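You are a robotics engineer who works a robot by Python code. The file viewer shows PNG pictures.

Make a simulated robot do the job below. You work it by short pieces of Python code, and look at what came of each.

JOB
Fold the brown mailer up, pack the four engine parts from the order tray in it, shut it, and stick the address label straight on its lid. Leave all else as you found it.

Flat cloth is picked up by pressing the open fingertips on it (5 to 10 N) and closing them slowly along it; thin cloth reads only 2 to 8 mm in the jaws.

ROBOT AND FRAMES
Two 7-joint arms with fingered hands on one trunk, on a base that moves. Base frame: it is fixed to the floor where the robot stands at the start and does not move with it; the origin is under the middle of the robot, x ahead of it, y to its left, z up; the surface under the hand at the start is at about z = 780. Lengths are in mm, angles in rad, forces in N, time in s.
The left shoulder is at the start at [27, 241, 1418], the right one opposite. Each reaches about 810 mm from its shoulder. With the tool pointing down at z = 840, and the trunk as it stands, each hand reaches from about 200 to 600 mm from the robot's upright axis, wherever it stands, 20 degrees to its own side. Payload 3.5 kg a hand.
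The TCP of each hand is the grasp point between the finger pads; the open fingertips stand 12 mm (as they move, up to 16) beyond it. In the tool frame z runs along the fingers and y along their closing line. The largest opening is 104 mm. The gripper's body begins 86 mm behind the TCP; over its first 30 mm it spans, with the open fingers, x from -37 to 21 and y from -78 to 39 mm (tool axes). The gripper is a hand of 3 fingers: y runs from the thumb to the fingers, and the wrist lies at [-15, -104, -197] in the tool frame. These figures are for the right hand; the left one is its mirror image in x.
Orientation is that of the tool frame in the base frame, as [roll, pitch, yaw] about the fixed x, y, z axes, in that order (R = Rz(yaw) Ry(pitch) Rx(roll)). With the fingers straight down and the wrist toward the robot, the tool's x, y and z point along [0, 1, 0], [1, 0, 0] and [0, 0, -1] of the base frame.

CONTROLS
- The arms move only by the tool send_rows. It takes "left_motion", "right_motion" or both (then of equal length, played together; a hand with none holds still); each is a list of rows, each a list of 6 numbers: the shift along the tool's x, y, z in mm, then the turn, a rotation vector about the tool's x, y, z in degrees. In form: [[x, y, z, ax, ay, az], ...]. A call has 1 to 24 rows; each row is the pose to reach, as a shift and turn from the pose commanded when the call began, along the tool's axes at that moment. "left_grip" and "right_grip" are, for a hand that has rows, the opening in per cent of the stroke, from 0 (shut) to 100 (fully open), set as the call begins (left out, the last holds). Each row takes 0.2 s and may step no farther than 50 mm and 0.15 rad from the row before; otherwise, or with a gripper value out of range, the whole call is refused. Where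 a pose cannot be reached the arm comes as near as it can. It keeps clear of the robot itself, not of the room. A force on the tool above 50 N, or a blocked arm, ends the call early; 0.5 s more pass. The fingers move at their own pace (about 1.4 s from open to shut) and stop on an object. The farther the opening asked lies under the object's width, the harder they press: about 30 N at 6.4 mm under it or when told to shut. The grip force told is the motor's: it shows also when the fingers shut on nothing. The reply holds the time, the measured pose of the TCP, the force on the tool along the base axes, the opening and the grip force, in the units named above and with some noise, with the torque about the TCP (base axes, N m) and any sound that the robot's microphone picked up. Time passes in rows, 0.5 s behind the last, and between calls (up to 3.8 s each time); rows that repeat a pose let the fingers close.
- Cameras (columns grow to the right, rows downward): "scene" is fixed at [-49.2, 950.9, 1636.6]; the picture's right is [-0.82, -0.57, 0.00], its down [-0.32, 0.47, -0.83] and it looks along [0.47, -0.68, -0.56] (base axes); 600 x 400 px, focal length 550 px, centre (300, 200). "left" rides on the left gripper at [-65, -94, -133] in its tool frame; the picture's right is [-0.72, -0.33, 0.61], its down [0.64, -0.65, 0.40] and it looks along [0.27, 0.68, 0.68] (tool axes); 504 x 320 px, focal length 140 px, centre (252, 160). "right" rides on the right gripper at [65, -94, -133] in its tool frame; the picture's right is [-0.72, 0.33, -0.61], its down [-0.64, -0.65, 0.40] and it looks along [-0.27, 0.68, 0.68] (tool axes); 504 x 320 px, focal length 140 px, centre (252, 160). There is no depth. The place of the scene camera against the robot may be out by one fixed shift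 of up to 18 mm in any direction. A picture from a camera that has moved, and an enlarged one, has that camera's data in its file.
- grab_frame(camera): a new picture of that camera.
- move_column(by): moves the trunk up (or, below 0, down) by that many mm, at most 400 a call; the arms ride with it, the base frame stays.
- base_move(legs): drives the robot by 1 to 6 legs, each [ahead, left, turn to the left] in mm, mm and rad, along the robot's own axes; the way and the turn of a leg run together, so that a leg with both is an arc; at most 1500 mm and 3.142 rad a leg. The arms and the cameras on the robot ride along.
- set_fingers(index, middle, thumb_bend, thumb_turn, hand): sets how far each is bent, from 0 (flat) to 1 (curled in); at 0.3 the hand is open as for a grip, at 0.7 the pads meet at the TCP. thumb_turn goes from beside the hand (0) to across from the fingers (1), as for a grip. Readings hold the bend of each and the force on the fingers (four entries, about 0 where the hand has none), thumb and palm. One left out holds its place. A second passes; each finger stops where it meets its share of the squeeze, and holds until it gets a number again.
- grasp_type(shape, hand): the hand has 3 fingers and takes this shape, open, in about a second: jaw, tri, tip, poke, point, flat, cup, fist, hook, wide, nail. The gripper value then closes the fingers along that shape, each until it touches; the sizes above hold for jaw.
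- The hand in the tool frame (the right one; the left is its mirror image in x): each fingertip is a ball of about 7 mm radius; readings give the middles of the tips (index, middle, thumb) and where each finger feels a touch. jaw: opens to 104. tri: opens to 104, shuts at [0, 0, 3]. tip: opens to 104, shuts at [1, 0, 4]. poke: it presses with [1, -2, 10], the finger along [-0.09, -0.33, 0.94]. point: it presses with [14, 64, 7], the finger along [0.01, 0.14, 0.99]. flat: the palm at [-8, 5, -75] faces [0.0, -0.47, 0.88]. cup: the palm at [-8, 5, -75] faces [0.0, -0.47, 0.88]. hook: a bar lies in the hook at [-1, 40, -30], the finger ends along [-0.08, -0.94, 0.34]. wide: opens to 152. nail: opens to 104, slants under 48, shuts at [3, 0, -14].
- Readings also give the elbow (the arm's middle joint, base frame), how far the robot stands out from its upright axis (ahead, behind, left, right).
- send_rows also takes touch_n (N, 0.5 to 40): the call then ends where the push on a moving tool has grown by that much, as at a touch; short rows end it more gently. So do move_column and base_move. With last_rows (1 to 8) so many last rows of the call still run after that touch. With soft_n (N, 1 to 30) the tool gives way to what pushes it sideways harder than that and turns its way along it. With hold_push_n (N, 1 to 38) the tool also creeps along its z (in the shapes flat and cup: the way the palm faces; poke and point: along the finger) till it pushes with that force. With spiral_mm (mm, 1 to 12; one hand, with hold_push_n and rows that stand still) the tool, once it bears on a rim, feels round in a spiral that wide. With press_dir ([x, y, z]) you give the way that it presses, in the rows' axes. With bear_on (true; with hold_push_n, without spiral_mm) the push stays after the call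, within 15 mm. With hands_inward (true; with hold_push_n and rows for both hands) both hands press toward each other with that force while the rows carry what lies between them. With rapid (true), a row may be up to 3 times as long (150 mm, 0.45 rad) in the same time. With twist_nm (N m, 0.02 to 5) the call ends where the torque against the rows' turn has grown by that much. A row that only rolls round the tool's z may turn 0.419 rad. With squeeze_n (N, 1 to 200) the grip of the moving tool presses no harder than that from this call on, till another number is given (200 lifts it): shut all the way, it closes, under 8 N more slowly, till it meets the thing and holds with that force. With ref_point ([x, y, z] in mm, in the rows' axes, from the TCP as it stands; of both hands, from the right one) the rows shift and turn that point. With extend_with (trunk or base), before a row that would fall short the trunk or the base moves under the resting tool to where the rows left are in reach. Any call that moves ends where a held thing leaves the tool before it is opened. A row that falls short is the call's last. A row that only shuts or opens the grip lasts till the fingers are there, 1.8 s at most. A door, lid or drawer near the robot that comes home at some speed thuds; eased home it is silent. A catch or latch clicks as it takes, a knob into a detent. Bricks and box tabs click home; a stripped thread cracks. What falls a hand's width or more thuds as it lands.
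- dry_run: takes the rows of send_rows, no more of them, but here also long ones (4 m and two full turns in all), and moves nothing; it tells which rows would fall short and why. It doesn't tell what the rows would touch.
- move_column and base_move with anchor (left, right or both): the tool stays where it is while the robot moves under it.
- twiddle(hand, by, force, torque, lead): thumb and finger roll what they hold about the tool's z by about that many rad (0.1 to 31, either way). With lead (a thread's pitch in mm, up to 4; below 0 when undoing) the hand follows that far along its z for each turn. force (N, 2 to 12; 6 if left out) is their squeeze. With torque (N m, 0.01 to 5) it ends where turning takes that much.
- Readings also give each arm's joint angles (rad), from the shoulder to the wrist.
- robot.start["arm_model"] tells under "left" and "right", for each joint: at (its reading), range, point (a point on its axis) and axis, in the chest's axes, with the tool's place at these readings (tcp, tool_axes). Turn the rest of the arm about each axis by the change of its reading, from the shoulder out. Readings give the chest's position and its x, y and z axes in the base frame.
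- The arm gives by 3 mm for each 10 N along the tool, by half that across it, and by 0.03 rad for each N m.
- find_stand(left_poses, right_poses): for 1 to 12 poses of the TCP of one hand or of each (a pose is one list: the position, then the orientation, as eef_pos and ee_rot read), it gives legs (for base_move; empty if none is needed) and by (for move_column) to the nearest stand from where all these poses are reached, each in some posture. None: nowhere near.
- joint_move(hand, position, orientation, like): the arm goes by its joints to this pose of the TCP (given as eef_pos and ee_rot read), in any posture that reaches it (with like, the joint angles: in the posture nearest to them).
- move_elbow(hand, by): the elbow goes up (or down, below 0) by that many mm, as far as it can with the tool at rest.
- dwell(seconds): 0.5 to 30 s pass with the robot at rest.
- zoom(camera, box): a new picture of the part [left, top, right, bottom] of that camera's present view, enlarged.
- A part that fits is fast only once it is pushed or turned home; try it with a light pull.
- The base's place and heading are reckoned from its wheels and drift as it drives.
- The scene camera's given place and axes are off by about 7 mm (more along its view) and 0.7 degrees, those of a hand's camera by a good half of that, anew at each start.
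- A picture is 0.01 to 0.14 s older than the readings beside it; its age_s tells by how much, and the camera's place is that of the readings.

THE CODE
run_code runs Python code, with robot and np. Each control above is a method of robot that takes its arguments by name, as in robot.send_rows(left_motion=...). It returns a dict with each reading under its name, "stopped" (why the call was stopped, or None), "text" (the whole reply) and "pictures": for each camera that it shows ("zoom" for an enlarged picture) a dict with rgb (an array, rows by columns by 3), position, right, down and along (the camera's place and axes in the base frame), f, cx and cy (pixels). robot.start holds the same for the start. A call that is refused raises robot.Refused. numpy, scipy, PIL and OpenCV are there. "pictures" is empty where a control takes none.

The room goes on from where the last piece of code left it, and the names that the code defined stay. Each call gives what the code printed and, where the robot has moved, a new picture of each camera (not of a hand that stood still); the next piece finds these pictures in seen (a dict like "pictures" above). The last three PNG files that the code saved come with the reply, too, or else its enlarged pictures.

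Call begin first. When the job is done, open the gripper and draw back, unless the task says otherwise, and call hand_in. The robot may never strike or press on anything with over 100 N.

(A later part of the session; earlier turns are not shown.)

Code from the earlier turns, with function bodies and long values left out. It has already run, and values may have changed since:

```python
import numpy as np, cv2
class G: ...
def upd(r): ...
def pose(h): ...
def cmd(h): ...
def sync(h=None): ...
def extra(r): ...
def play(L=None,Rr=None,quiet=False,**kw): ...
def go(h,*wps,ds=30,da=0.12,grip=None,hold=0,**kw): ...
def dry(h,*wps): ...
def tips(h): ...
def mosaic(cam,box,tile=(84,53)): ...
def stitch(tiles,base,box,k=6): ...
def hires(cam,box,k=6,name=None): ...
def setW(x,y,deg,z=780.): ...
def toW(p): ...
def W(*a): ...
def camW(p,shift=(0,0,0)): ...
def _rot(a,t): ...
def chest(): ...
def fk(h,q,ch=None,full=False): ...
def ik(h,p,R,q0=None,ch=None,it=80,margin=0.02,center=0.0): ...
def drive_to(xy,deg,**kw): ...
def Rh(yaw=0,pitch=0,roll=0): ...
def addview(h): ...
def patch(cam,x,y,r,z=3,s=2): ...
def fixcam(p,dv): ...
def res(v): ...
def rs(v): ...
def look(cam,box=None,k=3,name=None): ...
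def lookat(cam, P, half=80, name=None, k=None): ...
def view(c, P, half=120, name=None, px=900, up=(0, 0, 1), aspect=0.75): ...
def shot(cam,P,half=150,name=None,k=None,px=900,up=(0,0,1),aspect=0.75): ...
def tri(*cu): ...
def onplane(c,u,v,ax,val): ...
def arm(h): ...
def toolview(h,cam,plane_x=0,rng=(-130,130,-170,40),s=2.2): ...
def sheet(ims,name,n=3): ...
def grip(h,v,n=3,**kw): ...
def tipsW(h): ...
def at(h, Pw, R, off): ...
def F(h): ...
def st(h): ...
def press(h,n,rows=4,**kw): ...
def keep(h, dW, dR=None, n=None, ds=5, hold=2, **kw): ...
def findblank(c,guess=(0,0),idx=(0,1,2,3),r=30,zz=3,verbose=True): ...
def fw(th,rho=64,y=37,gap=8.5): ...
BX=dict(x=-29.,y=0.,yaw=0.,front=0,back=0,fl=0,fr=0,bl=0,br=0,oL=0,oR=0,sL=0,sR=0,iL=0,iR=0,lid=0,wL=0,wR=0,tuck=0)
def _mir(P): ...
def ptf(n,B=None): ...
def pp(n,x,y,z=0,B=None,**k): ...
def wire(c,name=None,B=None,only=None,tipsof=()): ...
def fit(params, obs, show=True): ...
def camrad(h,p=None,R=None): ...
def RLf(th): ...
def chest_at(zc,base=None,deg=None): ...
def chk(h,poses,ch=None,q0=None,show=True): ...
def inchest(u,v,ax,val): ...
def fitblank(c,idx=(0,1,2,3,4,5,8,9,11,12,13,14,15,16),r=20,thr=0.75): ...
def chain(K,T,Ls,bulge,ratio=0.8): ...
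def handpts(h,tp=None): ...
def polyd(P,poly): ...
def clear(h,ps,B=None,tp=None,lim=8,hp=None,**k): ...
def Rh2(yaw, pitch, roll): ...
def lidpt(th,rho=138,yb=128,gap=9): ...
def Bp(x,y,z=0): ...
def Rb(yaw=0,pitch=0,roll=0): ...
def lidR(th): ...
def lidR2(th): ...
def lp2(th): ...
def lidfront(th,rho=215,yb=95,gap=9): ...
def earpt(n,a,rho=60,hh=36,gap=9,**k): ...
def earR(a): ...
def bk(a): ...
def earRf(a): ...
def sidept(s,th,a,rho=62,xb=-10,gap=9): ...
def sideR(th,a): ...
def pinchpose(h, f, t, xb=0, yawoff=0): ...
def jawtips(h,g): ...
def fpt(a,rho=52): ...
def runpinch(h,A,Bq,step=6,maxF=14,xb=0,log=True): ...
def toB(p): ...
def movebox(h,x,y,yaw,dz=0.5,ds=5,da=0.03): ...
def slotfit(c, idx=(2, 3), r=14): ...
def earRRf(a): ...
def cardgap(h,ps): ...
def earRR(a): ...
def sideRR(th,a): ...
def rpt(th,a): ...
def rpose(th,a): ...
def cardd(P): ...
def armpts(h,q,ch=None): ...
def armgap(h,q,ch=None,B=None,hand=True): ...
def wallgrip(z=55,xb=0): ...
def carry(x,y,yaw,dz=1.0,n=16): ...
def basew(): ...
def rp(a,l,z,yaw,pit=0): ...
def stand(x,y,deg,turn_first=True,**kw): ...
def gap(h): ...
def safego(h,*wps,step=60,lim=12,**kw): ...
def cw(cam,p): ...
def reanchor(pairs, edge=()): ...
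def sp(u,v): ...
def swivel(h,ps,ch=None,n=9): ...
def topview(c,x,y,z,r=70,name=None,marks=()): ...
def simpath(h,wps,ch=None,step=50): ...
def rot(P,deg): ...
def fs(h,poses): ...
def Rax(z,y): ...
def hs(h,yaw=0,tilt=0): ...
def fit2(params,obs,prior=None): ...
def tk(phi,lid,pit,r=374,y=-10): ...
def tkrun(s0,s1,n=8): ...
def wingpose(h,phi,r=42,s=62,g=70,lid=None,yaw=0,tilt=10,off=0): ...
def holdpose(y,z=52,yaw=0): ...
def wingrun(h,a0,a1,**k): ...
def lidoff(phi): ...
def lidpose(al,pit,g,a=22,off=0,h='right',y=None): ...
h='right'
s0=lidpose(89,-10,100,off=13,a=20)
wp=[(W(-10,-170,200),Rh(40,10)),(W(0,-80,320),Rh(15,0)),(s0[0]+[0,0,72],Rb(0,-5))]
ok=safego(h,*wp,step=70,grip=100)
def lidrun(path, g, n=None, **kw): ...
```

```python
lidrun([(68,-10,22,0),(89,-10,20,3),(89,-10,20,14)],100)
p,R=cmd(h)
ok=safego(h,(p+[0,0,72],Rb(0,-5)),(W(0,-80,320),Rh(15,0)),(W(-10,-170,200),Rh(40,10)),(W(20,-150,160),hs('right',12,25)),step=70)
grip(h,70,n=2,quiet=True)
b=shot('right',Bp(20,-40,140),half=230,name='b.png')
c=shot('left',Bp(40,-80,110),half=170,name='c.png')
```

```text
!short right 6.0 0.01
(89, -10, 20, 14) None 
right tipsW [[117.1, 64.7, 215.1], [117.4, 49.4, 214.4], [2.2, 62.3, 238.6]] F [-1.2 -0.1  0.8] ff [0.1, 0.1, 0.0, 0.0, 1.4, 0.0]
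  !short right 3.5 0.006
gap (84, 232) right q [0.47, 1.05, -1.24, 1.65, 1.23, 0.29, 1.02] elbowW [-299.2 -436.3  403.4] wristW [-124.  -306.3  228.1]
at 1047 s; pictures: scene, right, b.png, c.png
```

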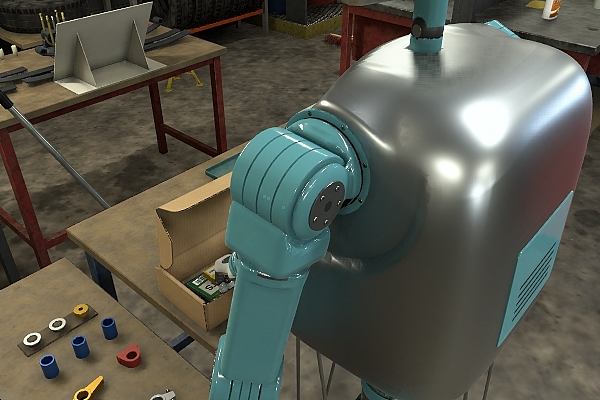

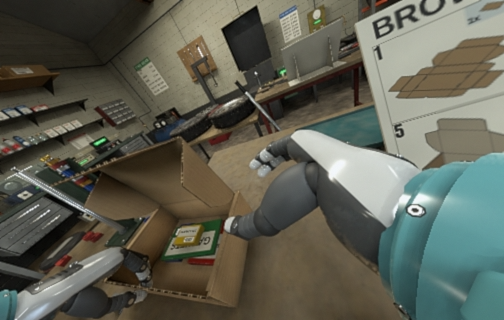

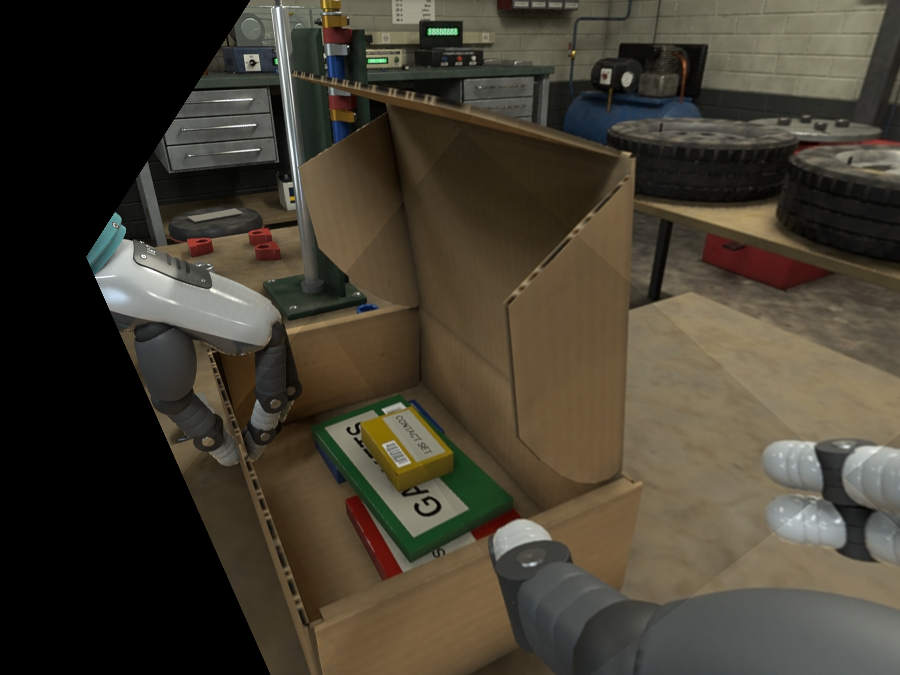

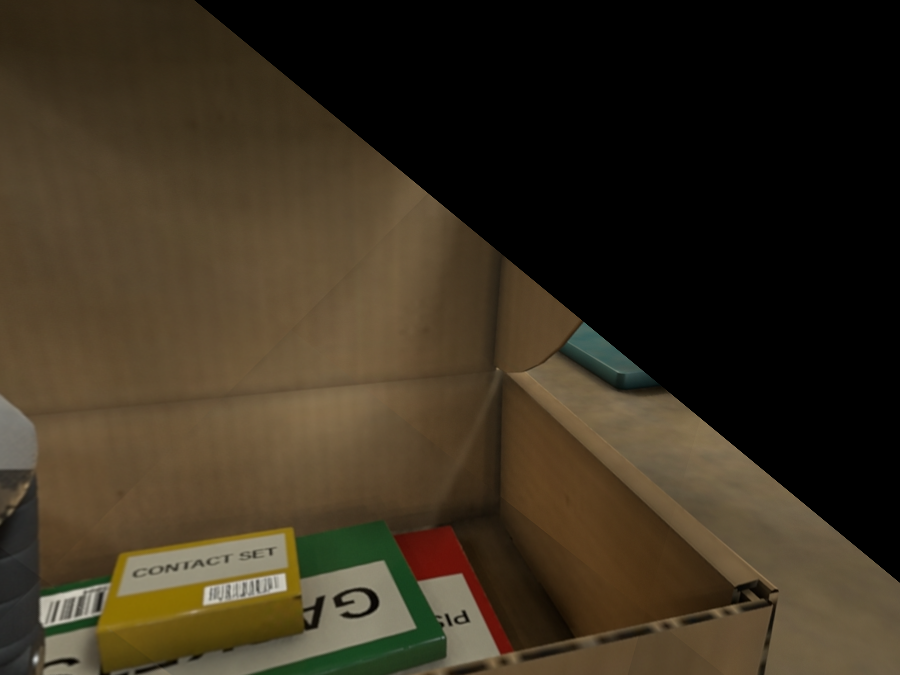

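```python
fit2(['x','y','yaw','lid','wR','tuck','front','back'],[(b,'wR',287,-182.6,507,304),(b,'wR',229,-182.6,518,436),(b,'lid',318.3,-114.3,633,153),(b,'wL',287,182.6,299,168),(b,'wL',229,182.6,318,245),(b,'lid',318.3,114.3,386,103),(b,'back',160,122.5,415,306),(b,'back',160,-122.5,641,483),(b,'front',-158.7,-122.5,309,629),(b,'front',-158.7,122.5,208,349),(c,'front',-158.7,-122.5,776,598),(b,'tuck',390,88,303,75),(b,'base',81.4,117,421,382),(c,'base',81.4,-117,499,513)])
wire(b,'b.png')
L0=BX['lid']
def lidoff(phi): return float(np.interp(phi,[60,90,137],[L0,L0-2,L0-6]))
def wyaw(phi): return float(np.interp(phi,[60,90,137],[10,10,22]))
def wp_(h,phi,off=0): return wingpose(h,phi,lid=lidoff(phi),yaw=wyaw(phi),tilt=12,off=off,r=44,s=68)
for phi in (62,90,120,137):
    ps=wp_(h,phi); print(phi,toW(ps[0]).round(),clear(h,ps,tp=jawtips(h,70),lim=14,wR=max(phi,80),lid=lidoff(phi)))
simpath(h,[wp_(h,62),wp_(h,100),wp_(h,137)],step=40)
print(tipsW('left'))
```

```text
{'x': 18.3, 'y': 50.7, 'yaw': -1.1, 'lid': 7.6, 'wR': 81.1, 'tuck': 66.0, 'front': 88.8, 'back': 90.2} res [1, 0, 0, 0, 7, 6, -1, 1, 1, 4, 2, -1, 2, -1, -6, 1, 2, 4, -1, 4, -4, 4, -10, 0, 2, 7, -3, 4]
62 [ 10. -87. 146.] {'idx3-wR': 11.8}
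90 [  3. -68. 147.] {'idx3-wR': -1.7, 'mid3-wR': 1.9}
120 [  9. -39. 149.] {'idx3-wR': -1.9, 'mid3-wR': 2.1, 'mid2-wR': 12.0, 'idx2-wR': 13.3}
137 [ 18. -24. 150.] {'idx3-wR': -1.7, 'mid3-wR': 2.0, 'mid2-wR': 8.5, 'idx2-wR': 11.7}
[  15. -119.  153.] e 0 0.0 (106, 206) elb [-289. -421.  385.] [ 0.5  1.  -1.3  1.6  1.1  0.4  1.1] {}
[ 10. -87. 146.] e 0 0.0 (129, 173) elb [-279. -399.  364.] [ 0.5  0.9 -1.4  1.5  1.1  0.5  1.2] {}
[  4. -58. 147.] e 0 0.0 (159, 149) elb [-294. -387.  345.] [ 0.4  0.8 -1.3  1.6  1.2  0.5  1. ] {'idx3-wR': -7.5, 'mid3-wR': -4.8, 'idx2-wR': 0.3, 'mid2-wR': 3.6}
[ 18. -24. 150.] e 0 0.0 (197, 114) elb [-326. -345.  304.] [ 0.2  0.6 -1.   1.6  1.6  0.4  0.5] {'mid2-wR': -7.8, 'idx2-wR': -7.3, 'idx1-wR': -5.9, 'mid3-wR': 2.3, 'mid1-wR': 5.2, 'idx3-wR': 6.9}
[[-54.6  98.4  42.3]
 [-52.9 109.3  42.3]
 [-65.4 101.1  42.9]]
at 1047 s; pictures: b.png
```

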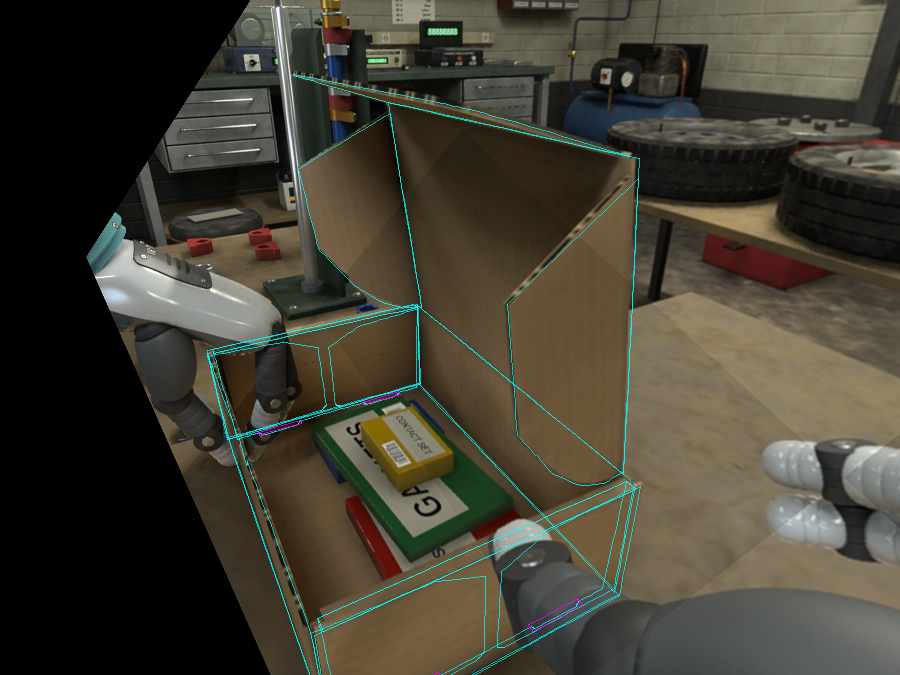

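```python
def wrun(h,a0,a1):
    n=max(2,int(abs(a1-a0)/5))
    P=[wp_(h,p) for p in np.linspace(a0,a1,n+1)[1:]]
    r=play(**{('L' if h=='left' else 'Rr'):P+P[-1:]},quiet=True); print(a1,r['stopped']); st(h)
go(h,wp_(h,62),ds=10,quiet=True)
wrun(h,62,110); wrun(h,110,137)
a=shot('right',Bp(50,-90,150),half=150,name='a.png')
wrun(h,137,66)
p,R=cmd(h)
go(h,(W(toW(p)+[-10,-25,0]),R),ds=10,quiet=True)
b=shot('right',Bp(20,-60,140),half=220,name='b.png')
```

```text
110 None
right tipsW [[48.3, -57.0, 155.0], [46.5, -60.1, 137.7], [-36.9, -33.4, 149.4]] F [-0.4 -3.1 -0.3] ff [2.3, 0.0, 0.0, 0.1, 0.1, 0.1]
137 None
right tipsW [[60.1, -38.1, 156.0], [59.1, -42.9, 139.5], [-20.5, -6.0, 150.5]] F [-2.2 -2.3  1.3] ff [2.7, 0.1, 0.0, 0.0, 0.0, 0.1]
66 None
right tipsW [[53.7, -89.1, 151.5], [52.2, -92.8, 134.0], [-33.3, -73.8, 145.5]] F [-0.1  0.3 -0.1] ff [0.0, 0.0, 0.1, 0.0, 0.0, 0.0]
at 1058 s; pictures: scene, right, a.png, b.png
```

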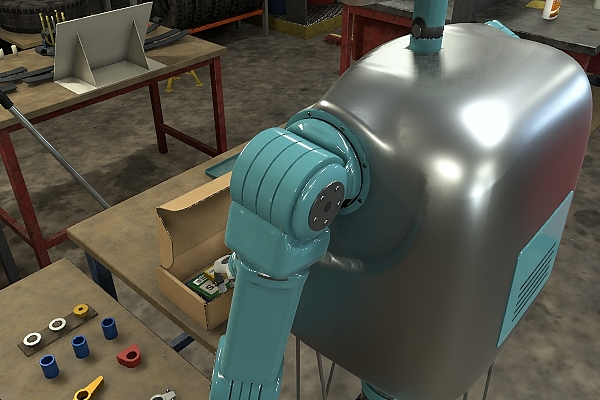

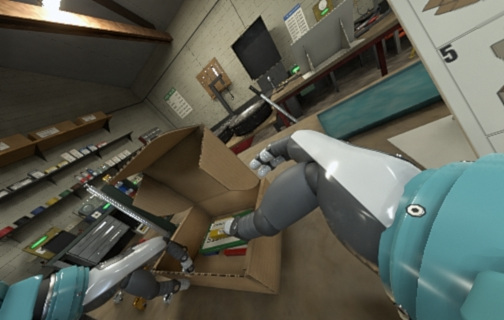

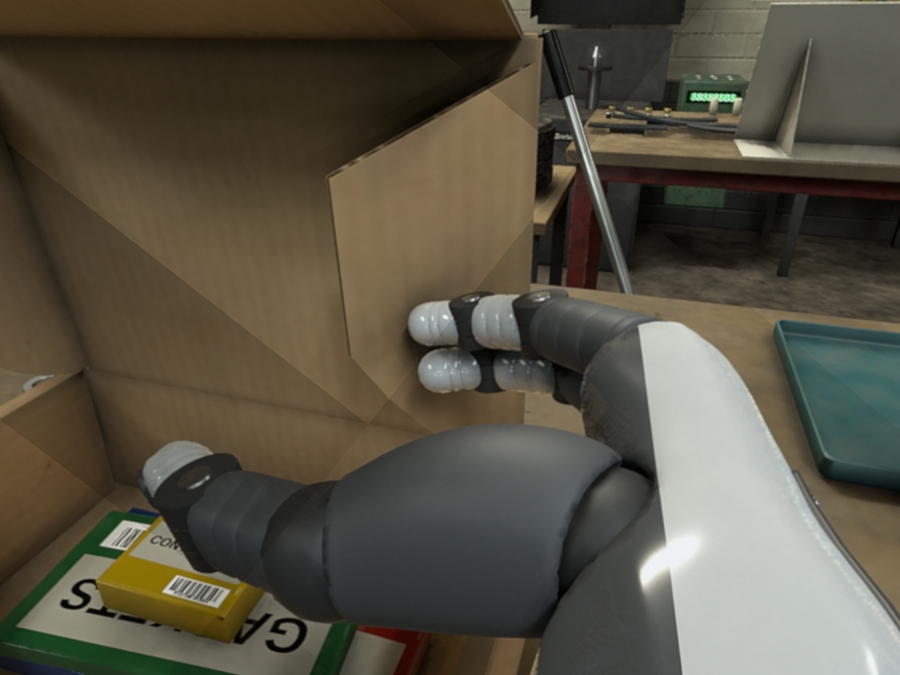

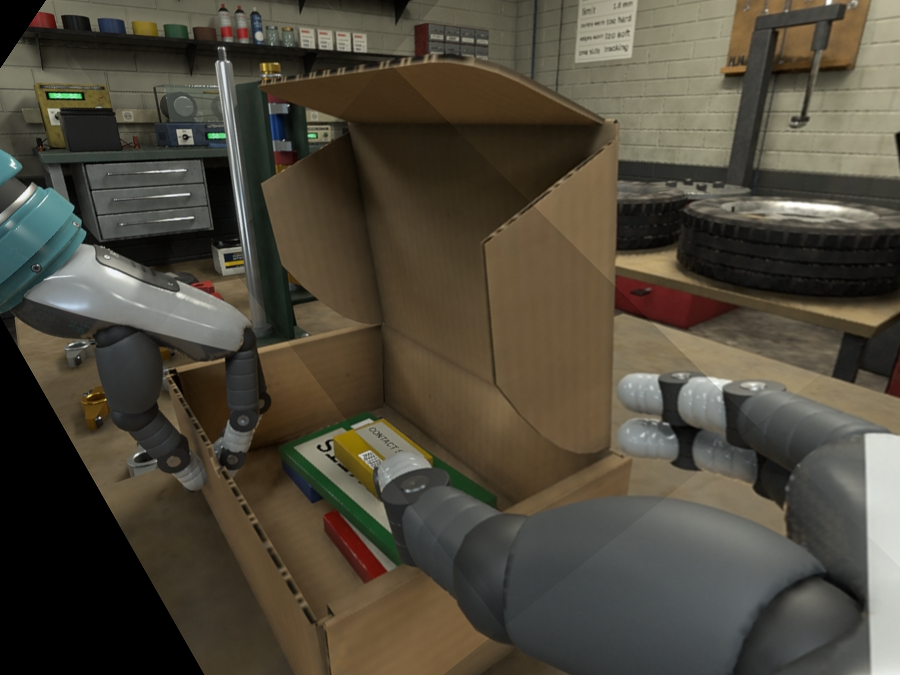

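```python
B0=dict(BX); BX['wR']=135.
fit2(['lid','wR','y','x'],[(a,'wR',287,-182.6,329,177),(a,'wR',229,-182.6,351,355),(a,'lid',318.3,-114.3,536,35),(a,'back',160,122.5,84,369),(a,'base',81.4,117,114,482)])
BX.update(B0)
fit2(['x','y','yaw','lid','wR'],[(b,'wR',287,-182.6,484,244),(b,'wR',229,-182.6,495,384),(b,'lid',318.3,-114.3,616,121),(b,'wL',287,182.6,262,184),(b,'wL',229,182.6,280,262),(b,'lid',318.3,114.3,348,123),(b,'back',160,122.5,378,323),(b,'back',160,-122.5,630,459),(b,'front',-158.7,-122.5,315,626),(b,'front',-158.7,122.5,163,373),(b,'base',81.4,117,384,402)])
c=shot('left',Bp(55,-118,95),half=50,name='c.png')
```

```text
{'lid': 2.2, 'wR': 132.9, 'y': 57.5, 'x': 23.8} res [2, 0, -1, 0, 0, 7, -5, -3, 9, 2]
{'x': 17.6, 'y': 50.7, 'yaw': -1.1, 'lid': 6.9, 'wR': 92.3} res [0, 0, 0, -1, 1, 3, -1, 0, 0, 3, 1, -1, 0, 0, -10, -1, 0, 0, 2, 3, 2, 7]
at 1058 s; pictures: c.png
```

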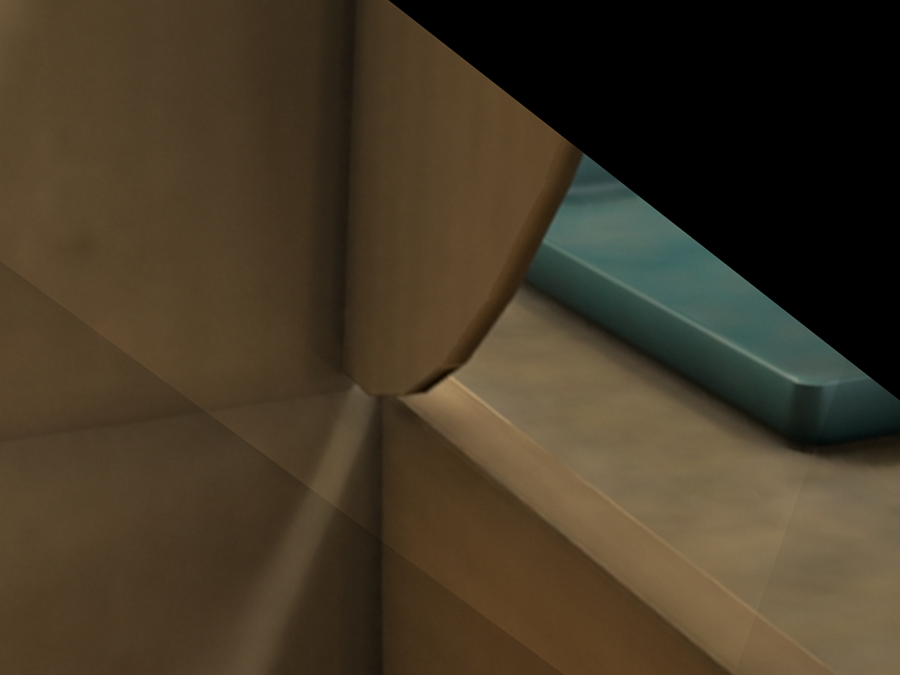

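```python
grip('left',30,n=3,quiet=True); sync()
go('left',(holdpose(50)[0]+[0,0,70],Rb(0,0)),ds=10,quiet=True)
ok=safego('left',(W(-55,220,170),Rh(-35,10)),(W(0,260,170),hs('left',15,35)),(W(15,235,155),hs('left',10,15)),step=70,grip=70)
ok2=safego('right',(W(-10,-160,175),hs('right',15,40)),(W(-50,-130,170),Rh(35,10)),step=70)
a=shot('right',Bp(20,0,140),half=240,name='a.png')
b=shot('left',Bp(20,40,140),half=230,name='b.png')
```

```text
!short left 8.9 0.011
gap (539, 221) left q [0.7, 0.93, -1.57, 1.44, 0.94, 0.56, 1.45] elbowW [-275.1  517.6  397.8] wristW [-117.8  412.   191.8]
gap (206, 207) right q [1.66, 0.91, -2.54, 2.2, 2.86, 0.69, -1.28] elbowW [-179.9 -415.4  544.1] wristW [-153.2 -219.3  346.2]
at 1079 s; pictures: scene, right, left, a.png, b.png
```

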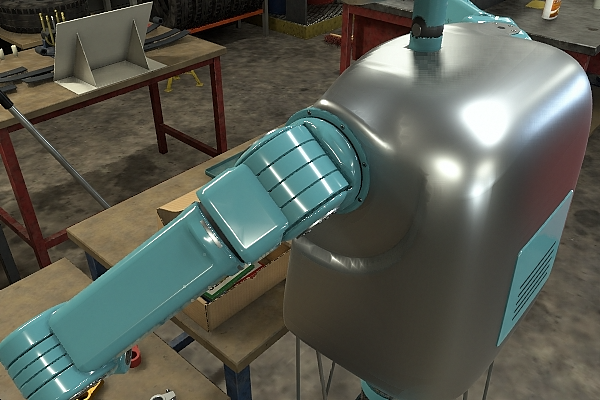

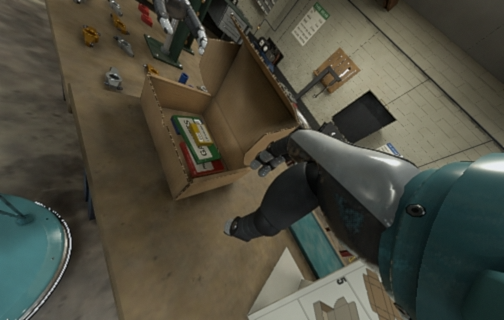

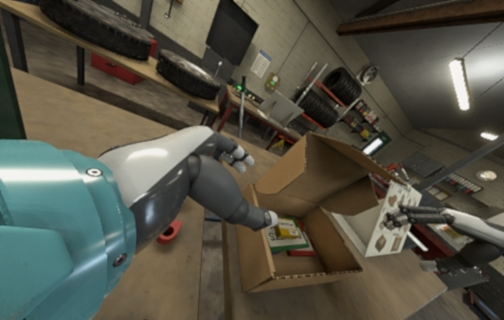

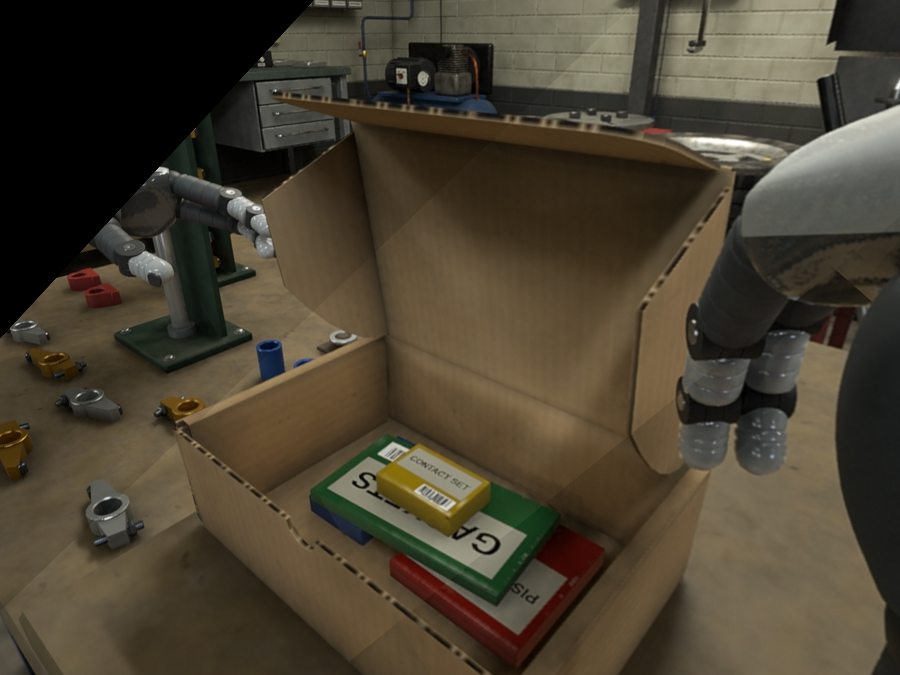

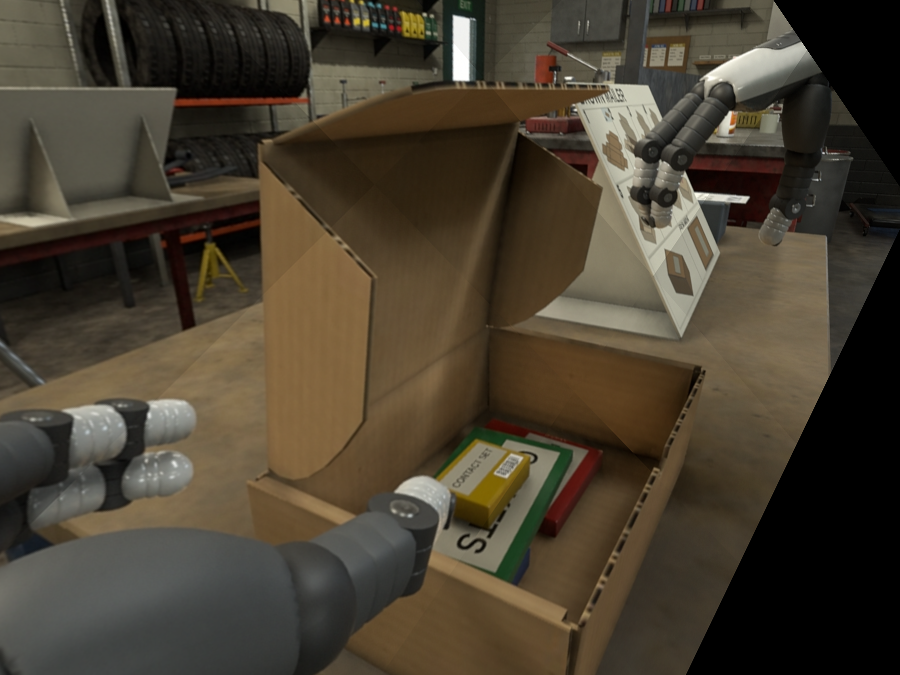

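```python
fit2(['x','y','yaw','lid','wL','wR','tuck','front','back'],[(a,'wL',287,182.6,262,200),(a,'wL',229,182.6,283,283),(a,'lid',318.3,114.3,350,122),(a,'back',160,122.5,382,335),(a,'front',-158.7,122.5,174,431),(a,'front',-148,0,307,546),(a,'base',-81.4,122.5,199,515),(a,'lid',318.3,-114.3,733,170),(a,'wR',287,-182.6,640,307),(a,'wR',229,-182.6,633,436),
 (b,'wR',287,-182.6,602,187),(b,'wR',229,-182.6,585,268),(b,'lid',318.3,-114.3,520,123),(b,'back',160,-122.5,492,325),(b,'front',-158.7,-122.5,706,371),(b,'lid',318.3,114.3,260,143),(b,'wL',287,182.6,374,277),(b,'wL',229,182.6,364,421),(b,'front',-158.7,122.5,581,630),(b,'back',160,122.5,250,483),(b,'tuck',390,-88,600,86),(a,'tuck',390,88,285,95)])
def jsim(h,ps,like,n=10):
    q0=np.array(G.S[h+'_joint angles']); q1,e,a_=ik(h,*ps,np.array(like,float)); print('target',q1.round(2),round(e),round(a_,2))
    G.hp[h]=handpts(h)
    for t in np.arange(1,n+1)/n:
        q=q0+(q1-q0)*t; P,R=fk(h,q); c=clear(h,(P,R),lim=60)
        print(toW(P).round(),armgap(h,q),camrad(h,P,R),min(c.values()) if c else '')
    return q1
from scipy.spatial.transform import Rotation as Ro
def jmove(h,ps,like):
    r=robot.joint_move(hand=h,position=[float(v) for v in ps[0]],orientation=[float(v) for v in Ro.from_matrix(ps[1]).as_euler('xyz')],like=[float(v) for v in like]); upd(r); sync(); print(r['stopped']); arm(h); return r
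print(Ro.from_matrix(pose('right')[1]).as_euler('xyz'),G.S['right_ee_rot'])
psR=(W(-80,-160,200),Rh(30,10))
qR=jsim('right',psR,[-0.08,0.72,-0.42,2.26,0.39,-0.95,0.26])
```

```text
{'x': 17.2, 'y': 50.8, 'yaw': -0.9, 'lid': 6.0, 'wL': 78.7, 'wR': 91.5, 'tuck': 65.8, 'front': 88.2, 'back': 91.1} res [0, -2, 1, 3, 3, -2, -1, -2, 0, -2, -2, 2, 3, 12, 1, -1, 3, 2, -2, -3, 0, 1, -1, 3, -3, -2, -1, 0, -2, 2, -1, 2, -1, 1, 1, 0, -1, 1, 8, -1, 7, 1, -5, -2]
[3.  0.  2.1] [2.97, 0.005, 2.052]
target [-0.2  0.9 -0.3  2.4  0.5 -0.9  0.3] 0 0.0
[-79. -37. 200.] (267, 191) (268, 354) 30.7
[-114.   26.  240.] (287, 183) (239, 334) 
[-145.   62.  276.] (295, 181) (221, 321) 
[-168.   77.  300.] (300, 182) (212, 314) 
[-177.   77.  309.] (305, 185) (211, 314) 
[-172.   66.  301.] (309, 191) (216, 318) 
[-153.   40.  280.] (309, 199) (227, 328) 
[-126.   -4.  251.] (304, 213) (244, 340) 
[-99. -71. 221.] (280, 232) (267, 355) 53.1
[ -80. -160.  200.] (198, 257) (297, 371)
at 1079 s; pictures: none, as the robot has not moved
```

```python
dry('right',(W(-110,-300,200),Rh(20,10)))
ok=safego('right',(W(-110,-300,200),Rh(20,10)),step=50,grip=30)
psR=(W(-110,-310,200),Rh(20,10))
qR=jsim('right',psR,[-0.08,0.72,-0.42,2.26,0.39,-0.95,0.26])
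```

```text
right hand would fall short: row 1 (row 1: joint 3, 5 at its end (1 is at the shoulder); short by 92.0 mm and 0.14 rad; another posture of the arm reaches the last pose; with extend_with the robot looks for a place from which the rows are in reach)
right fingertips at the last pose, as now bent (base frame): [[464.0, -56.0, 985.0], [467.0, -73.0, 985.0], [380.0, -81.0, 971.0]]
  !short right 44.7 0.063
halt None (153, 290) right hand out of reach, approached as far as the arm can: row 1 (row 1: joint 3, 5 at its end (1 is at the shoulder); short by 22.0 mm and 0.035 rad) | right joints allow a turn about the tool's z of: [0.175, -0.175]
right q [1.71, 1.35, -2.58, 2.29, 2.85, 0.56, -1.5] elbowW [-294.5 -480.7  543.2] wristW [-197.2 -293.3  359.4]
target [-1.1  1.1  0.5  2.3  0.7 -0.4  0.3] 0 0.0
[ -75. -159.  205.] (199, 273) (315, 398) 
[ -79. -111.  227.] (248, 259) (299, 388) 
[-87. -78. 248.] (263, 250) (287, 381) 59.8
[-95. -61. 262.] (271, 247) (281, 377) 
[-101.  -60.  266.] (272, 250) (281, 379) 
[-102.  -76.  260.] (268, 260) (288, 387) 
[-101. -108.  245.] (260, 279) (302, 399) 
[-101. -159.  224.] (222, 305) (322, 416) 
[-103. -227.  206.] (171, 338) (348, 436) 
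[-110. -310.  200.] (142, 375) (382, 459)
at 1083 s; pictures: scene, right
```

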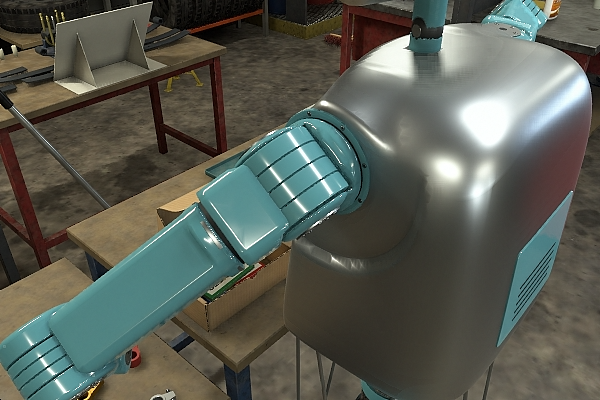

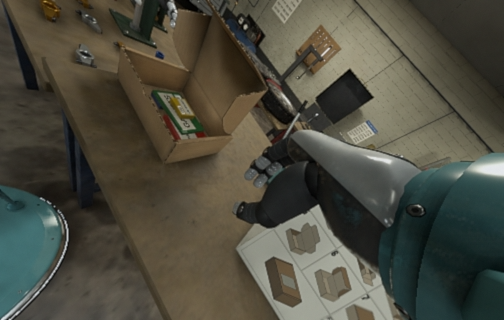

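```python
sync()
psR=(W(-90,-230,210),Rh(25,10))
qR=jsim('right',psR,[0.1,0.9,-0.6,2.3,0.5,-0.9,0.2])
jmove('right',psR,qR)
hold=holdpose(-50)
ok=safego('right',(W(-70,-90,160),Rh(10,0)),(hold[0]+[0,0,65],hold[1]),step=60,grip=30)
if ok:
    r=go('right',hold,ds=5,touch_n=2,quiet=True); print(r['stopped']); st('right')
    grip('right',0,n=6,squeeze_n=22,quiet=True); st('right')
    r=press('right',12,rows=10,bear_on=True); st('right')
L0=BX['lid']
h='left'
simpath(h,[wp_(h,60),wp_(h,100),wp_(h,137)],step=40)
```

```text
target [-0.6  1.3 -0.   2.4  0.4 -0.6  0.7] 0 0.0
[ -79. -159.  208.] (203, 278) (315, 399) 
[ -90. -114.  232.] (253, 269) (298, 390) 
[-107.  -82.  251.] (272, 263) (287, 384) 
[-124.  -65.  260.] (282, 260) (280, 380) 
[-137.  -61.  260.] (287, 260) (278, 378) 
[-143.  -70.  251.] (287, 264) (280, 380) 
[-140.  -91.  237.] (281, 272) (286, 384) 
[-128. -125.  221.] (264, 282) (296, 391) 
[-111. -172.  210.] (213, 296) (312, 400) 
[ -90. -230.  210.] (160, 312) (335, 410) 
None
right q [-0.57, 1.27, -0.03, 2.37, 0.42, -0.6, 0.68] elbowW [-408.  -480.4  470.2] wristW [-208.1 -303.5  386.2]
gap (305, 140) right q [0.1, 0.17, -0.82, 1.96, -0.33, -1.44, 0.86] elbowW [-346.7 -220.   259.7] wristW [-168.9  -10.3  312.5]
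None
right tipsW [[-42.1, 7.7, 47.7], [-40.1, -9.8, 49.1], [-86.4, 1.5, 49.3]] F [0.2 0.1 0.9] ff [0.0, 0.0, 0.0, 0.0, 0.1, 0.0]
right tipsW [[-58.2, 9.1, 49.4], [-57.6, -9.1, 49.9], [-70.1, 2.8, 50.5]] F [ 1.2 -0.1 -0.4] ff [14.9, 5.4, 0.0, 0.0, 20.2, 0.1]
  > right joints allow a turn about the tool's z of: [0.349, -4.014]
right: p=[505.7 221.7 831.4] F=[-3.1 -1.9 10.7] T=[-0.01, 0.03, -0.02] w=0.0 gf=22.4 ff=[15.8, 5.8, 0.0, 0.1, 23.4, 0.0] W=[-63.3   0.8  51.4]
right tipsW [[-59.1, 8.5, 49.0], [-57.8, -10.4, 49.1], [-69.7, 2.1, 49.2]] F [-2.8 -2.3 10.7] ff [15.8, 5.8, 0.0, 0.1, 23.4, 0.0]
[ 14. 213. 151.] e 0 0.0 (516, 197) elb [-271.  507.  386.] [ 0.7  0.9 -1.6  1.4  1.   0.6  1.4] {}
[ 14. 190. 147.] e 0 0.0 (494, 174) elb [-269.  494.  374.] [ 0.6  0.8 -1.5  1.4  1.   0.6  1.4] {'idx3-wL': 11.6}
[  6. 160. 148.] e 0 0.0 (463, 150) elb [-283.  485.  355.] [ 0.5  0.8 -1.4  1.5  1.2  0.5  1.1] {'idx3-wL': -7.6, 'mid3-wL': -5.9, 'idx2-wL': -2.4, 'mid2-wL': 1.8}
[ 19. 126. 151.] e 0 0.0 (420, 115) elb [-314.  450.  315.] [ 0.3  0.6 -1.1  1.6  1.5  0.4  0.6] {'idx2-wL': -9.2, 'mid2-wL': -9.2, 'idx1-wL': -9.2, 'mid3-wL': 3.5, 'mid1-wL': 3.6, 'idx3-wL': 9.1}
at 1100 s; pictures: scene, right
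```

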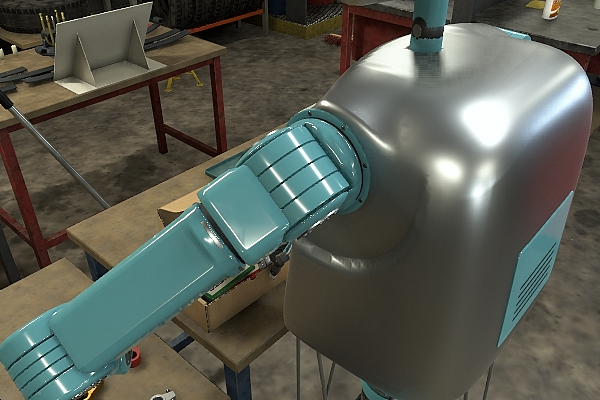

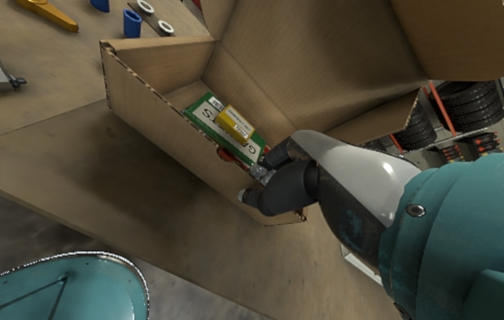

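```python
go(h,wp_(h,60),ds=10,quiet=True)
wrun(h,60,110); wrun(h,110,137)
a=shot('left',Bp(50,90,150),half=150,name='a.png')
wrun(h,137,66)
p,R=cmd(h)
go(h,(W(toW(p)+[-10,25,0]),R),ds=10,quiet=True)
b=shot('left',Bp(20,60,140),half=220,name='b.png')
c=shot('right',Bp(55,118,95),half=50,name='c.png')
```

```text
110 None
left tipsW [[51.1, 157.1, 152.7], [48.7, 161.5, 135.9], [-34.0, 137.8, 147.7]] F [1.3 1.6 0. ] ff [1.8, 0.0, 0.1, 0.0, 0.0, 0.0]
137 None
left tipsW [[63.1, 138.9, 155.4], [59.5, 141.9, 137.7], [-19.9, 108.7, 149.3]] F [-1.5  2.2  1.4] ff [2.5, 0.1, 0.0, 0.0, 0.1, 0.0]
66 None
left tipsW [[54.5, 190.4, 151.9], [53.1, 193.8, 134.6], [-31.4, 177.8, 146.2]] F [-0.1 -0.4  0.5] ff [0.0, 0.0, 0.0, 0.0, 0.0, 0.1]
at 1110 s; pictures: scene, left, a.png, b.png, c.png
```

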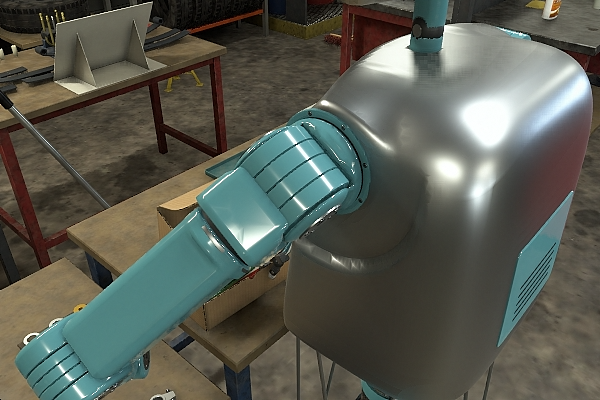

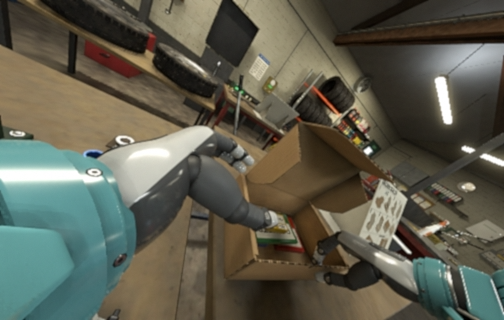

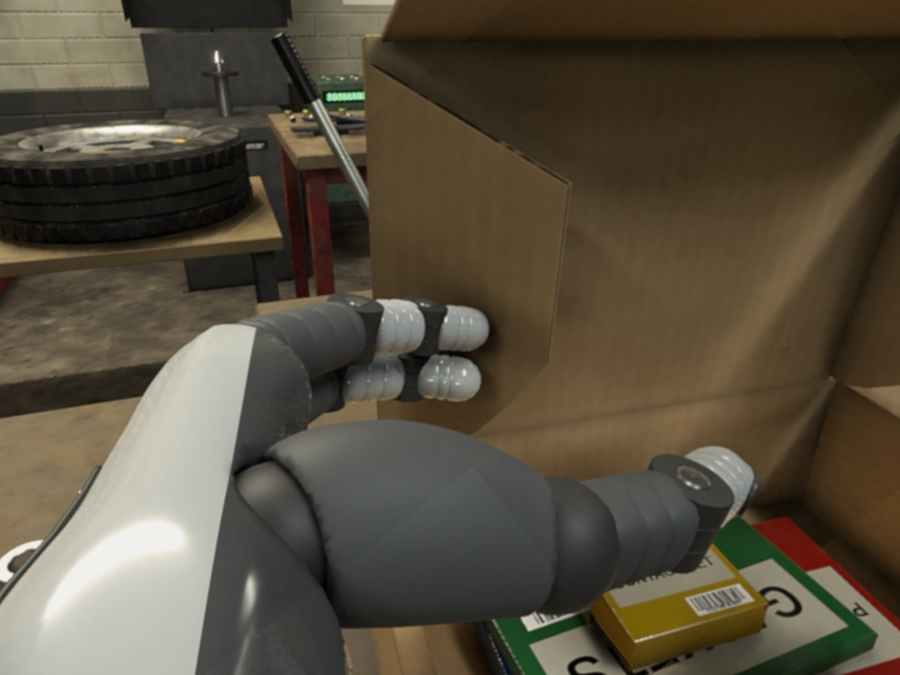

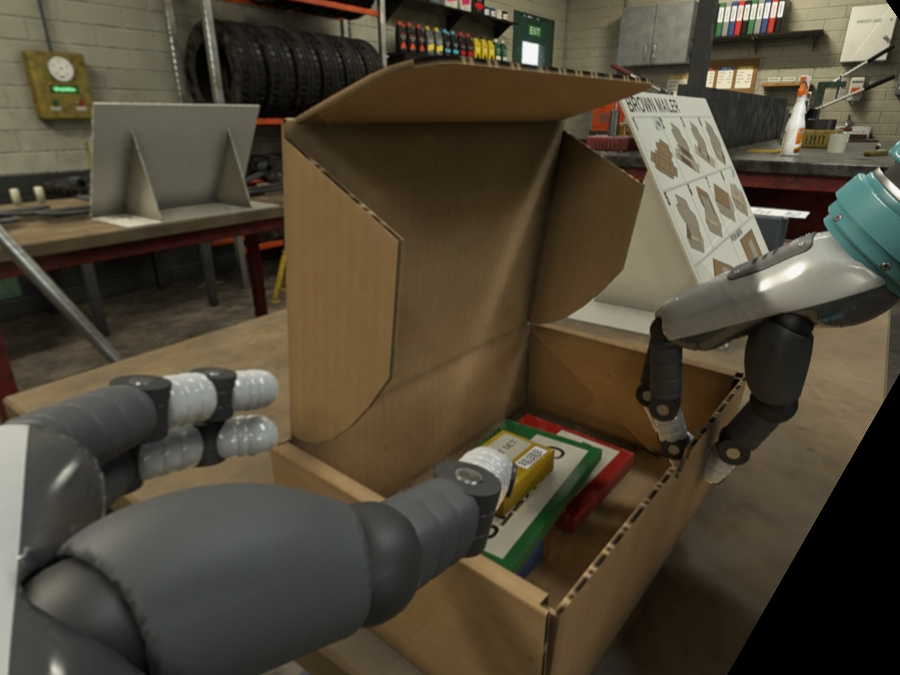

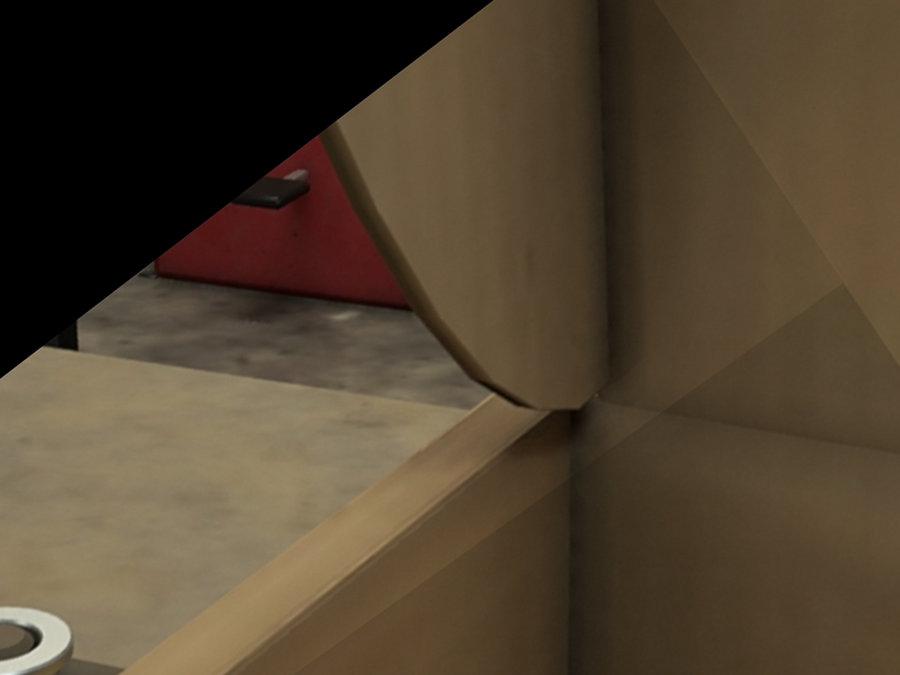

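```python
fit2(['x','y','yaw','lid','wL','tuck'],[(b,'wL',287,182.6,402,239),(b,'wL',229,182.6,390,378),(b,'lid',318.3,114.3,285,120),(b,'wR',287,-182.6,645,183),(b,'wR',229,-182.6,626,262),(b,'lid',318.3,-114.3,565,121),(b,'back',160,-122.5,532,322),(b,'back',160,122.5,273,447),(b,'front',-158.7,122.5,557,615),(b,'front',-158.7,-122.5,746,375),(b,'base',81.4,-117,527,404),(b,'tuck',390,-88,640,80)])
ok=safego('left',(W(-30,290,175),hs('left',15,30)),(W(-80,330,200),hs('left',20,45)),step=60)
psL=(W(-90,320,220),Rh(-25,10))
qL=jsim('left',psL,[0.0,0.8,-0.5,2.3,0.5,-0.9,0.2])
```

```text
{'x': 19.8, 'y': 47.6, 'yaw': -3.3, 'lid': 5.6, 'wL': 90.5, 'tuck': 64.7} res [-3, 1, 2, -2, -1, 5, -1, 2, -2, 7, -2, 0, 2, 1, 9, -1, 1, -1, 0, 5, -3, 4, 7, -1]
gap (651, 345) left q [0.52, 1.49, -1.4, 2.16, 2.4, 0.35, -0.24] elbowW [-371.8  589.9  519. ] wristW [-223.1  443.8  332.2]
target [-0.4  1.1 -0.1  2.4  0.6 -0.8  0.4] 0 0.0
[-87. 287. 221.] (608, 330) (366, 437) 
[-100.  252.  234.] (572, 317) (347, 429) 
[-114.  228.  243.] (549, 307) (332, 421) 
[-126.  213.  246.] (535, 300) (319, 415) 
[-134.  208.  243.] (529, 296) (311, 410) 
[-136.  212.  237.] (530, 294) (307, 407) 
[-131.  224.  230.] (538, 296) (307, 405) 
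[-120.  247.  222.] (554, 300) (311, 405) 
[-105.  279.  219.] (581, 307) (320, 406) 
[-90. 320. 220.] (620, 316) (334, 409)
at 1113 s; pictures: scene, left
```

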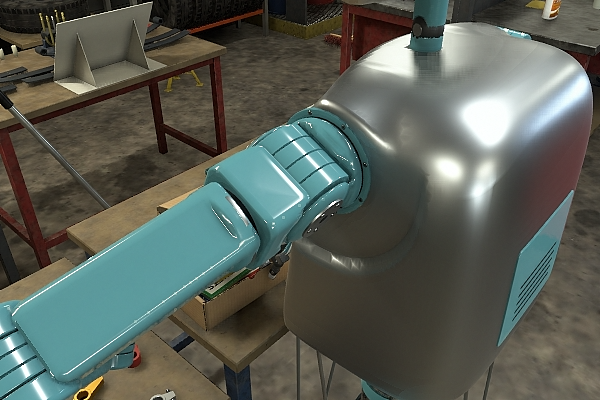

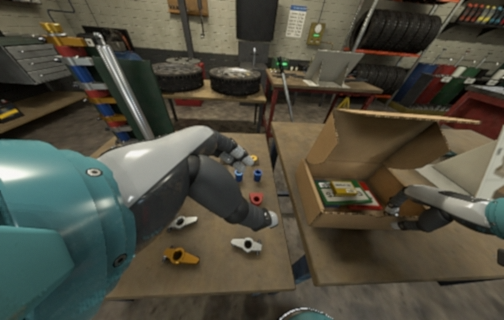

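```python
jmove('left',psL,qL)
h='left'; YC=-8
def lidpose(al,pit,g,a=22,off=0,h='left',y=None):
    y=YC if y is None else y
    P=pp('lid',318.3-a,y,-8.5-off,lid=90-al+(90-BX['back']))
    t=np.array(jawtips(h,g)); return at(h,P,Rb(0,pit),(t[0]+t[1])/2)
def lidrun(path,g,n=None,**kw):
    P=[]
    for A,B in zip(path[:-1],path[1:]):
        A,B=np.array(A,float),np.array(B,float); m=n or max(2,int(np.ceil(max(abs(B[0]-A[0])/1.5,abs(B[1]-A[1])/2,abs(B[3]-A[3])/4))))
        for t in np.arange(1,m+1)/m:
            v=A+(B-A)*t; P.append(lidpose(v[0],v[1],g,a=v[2],off=v[3]))
    r=play(L=P+P[-1:],quiet=True,**kw); print(path[-1],r['stopped'],extra(r) if 'heard' in extra(r) else ''); st('left'); return r
al0=180-BX['back']-BX['lid']; print(al0)
s0=lidpose(al0,-10,100,off=12,a=20)
print(clear(h,s0,tp=jawtips(h,100),lim=14))
ok=safego(h,(W(-10,190,315),Rh(-15,0)),(s0[0]+[0,0,70],Rb(0,-5)),step=70,grip=100)
if ok:
    r=go(h,s0,ds=6,touch_n=2,quiet=True); print(r['stopped']); st(h); arm(h)
a=shot('left',Bp(30,0,200),half=190,name='a.png')
```

```text
None
left q [-0.39, 1.14, -0.08, 2.39, 0.58, -0.74, 0.45] elbowW [-429.   562.1  429.3] wristW [-208.4  393.2  395.1]
83.30804734148455
{'th2-tuck': 3.1, 'th3-tuck': 4.8, 'idx2-lid': 10.0, 'idx2-tuck': 10.1, 'idx3-lid': 10.5, 'idx3-tuck': 10.6, 'mid3-lid': 12.0}
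  !short left 4.0 0.003
gap (337, 177) left q [1.04, 0.09, -1.07, 1.68, 0.46, -1.78, 1.06] elbowW [-132.9  297.7  407. ] wristW [-38.6  55.2 510.3]
None
left tipsW [[101.1, 25.6, 220.2], [103.9, 43.5, 219.4], [-13.7, 37.2, 240.5]] F [ 1.3  0.2 -0.3] ff [0.1, 0.0, 0.0, 0.0, 0.0, 0.0]
left q [0.99, 0.11, -1.17, 1.55, 0.49, -1.61, 1.09] elbowW [-142.9  301.9  390.8] wristW [-23.8  54.  443.2]
at 1129 s; pictures: scene, left, a.png
```

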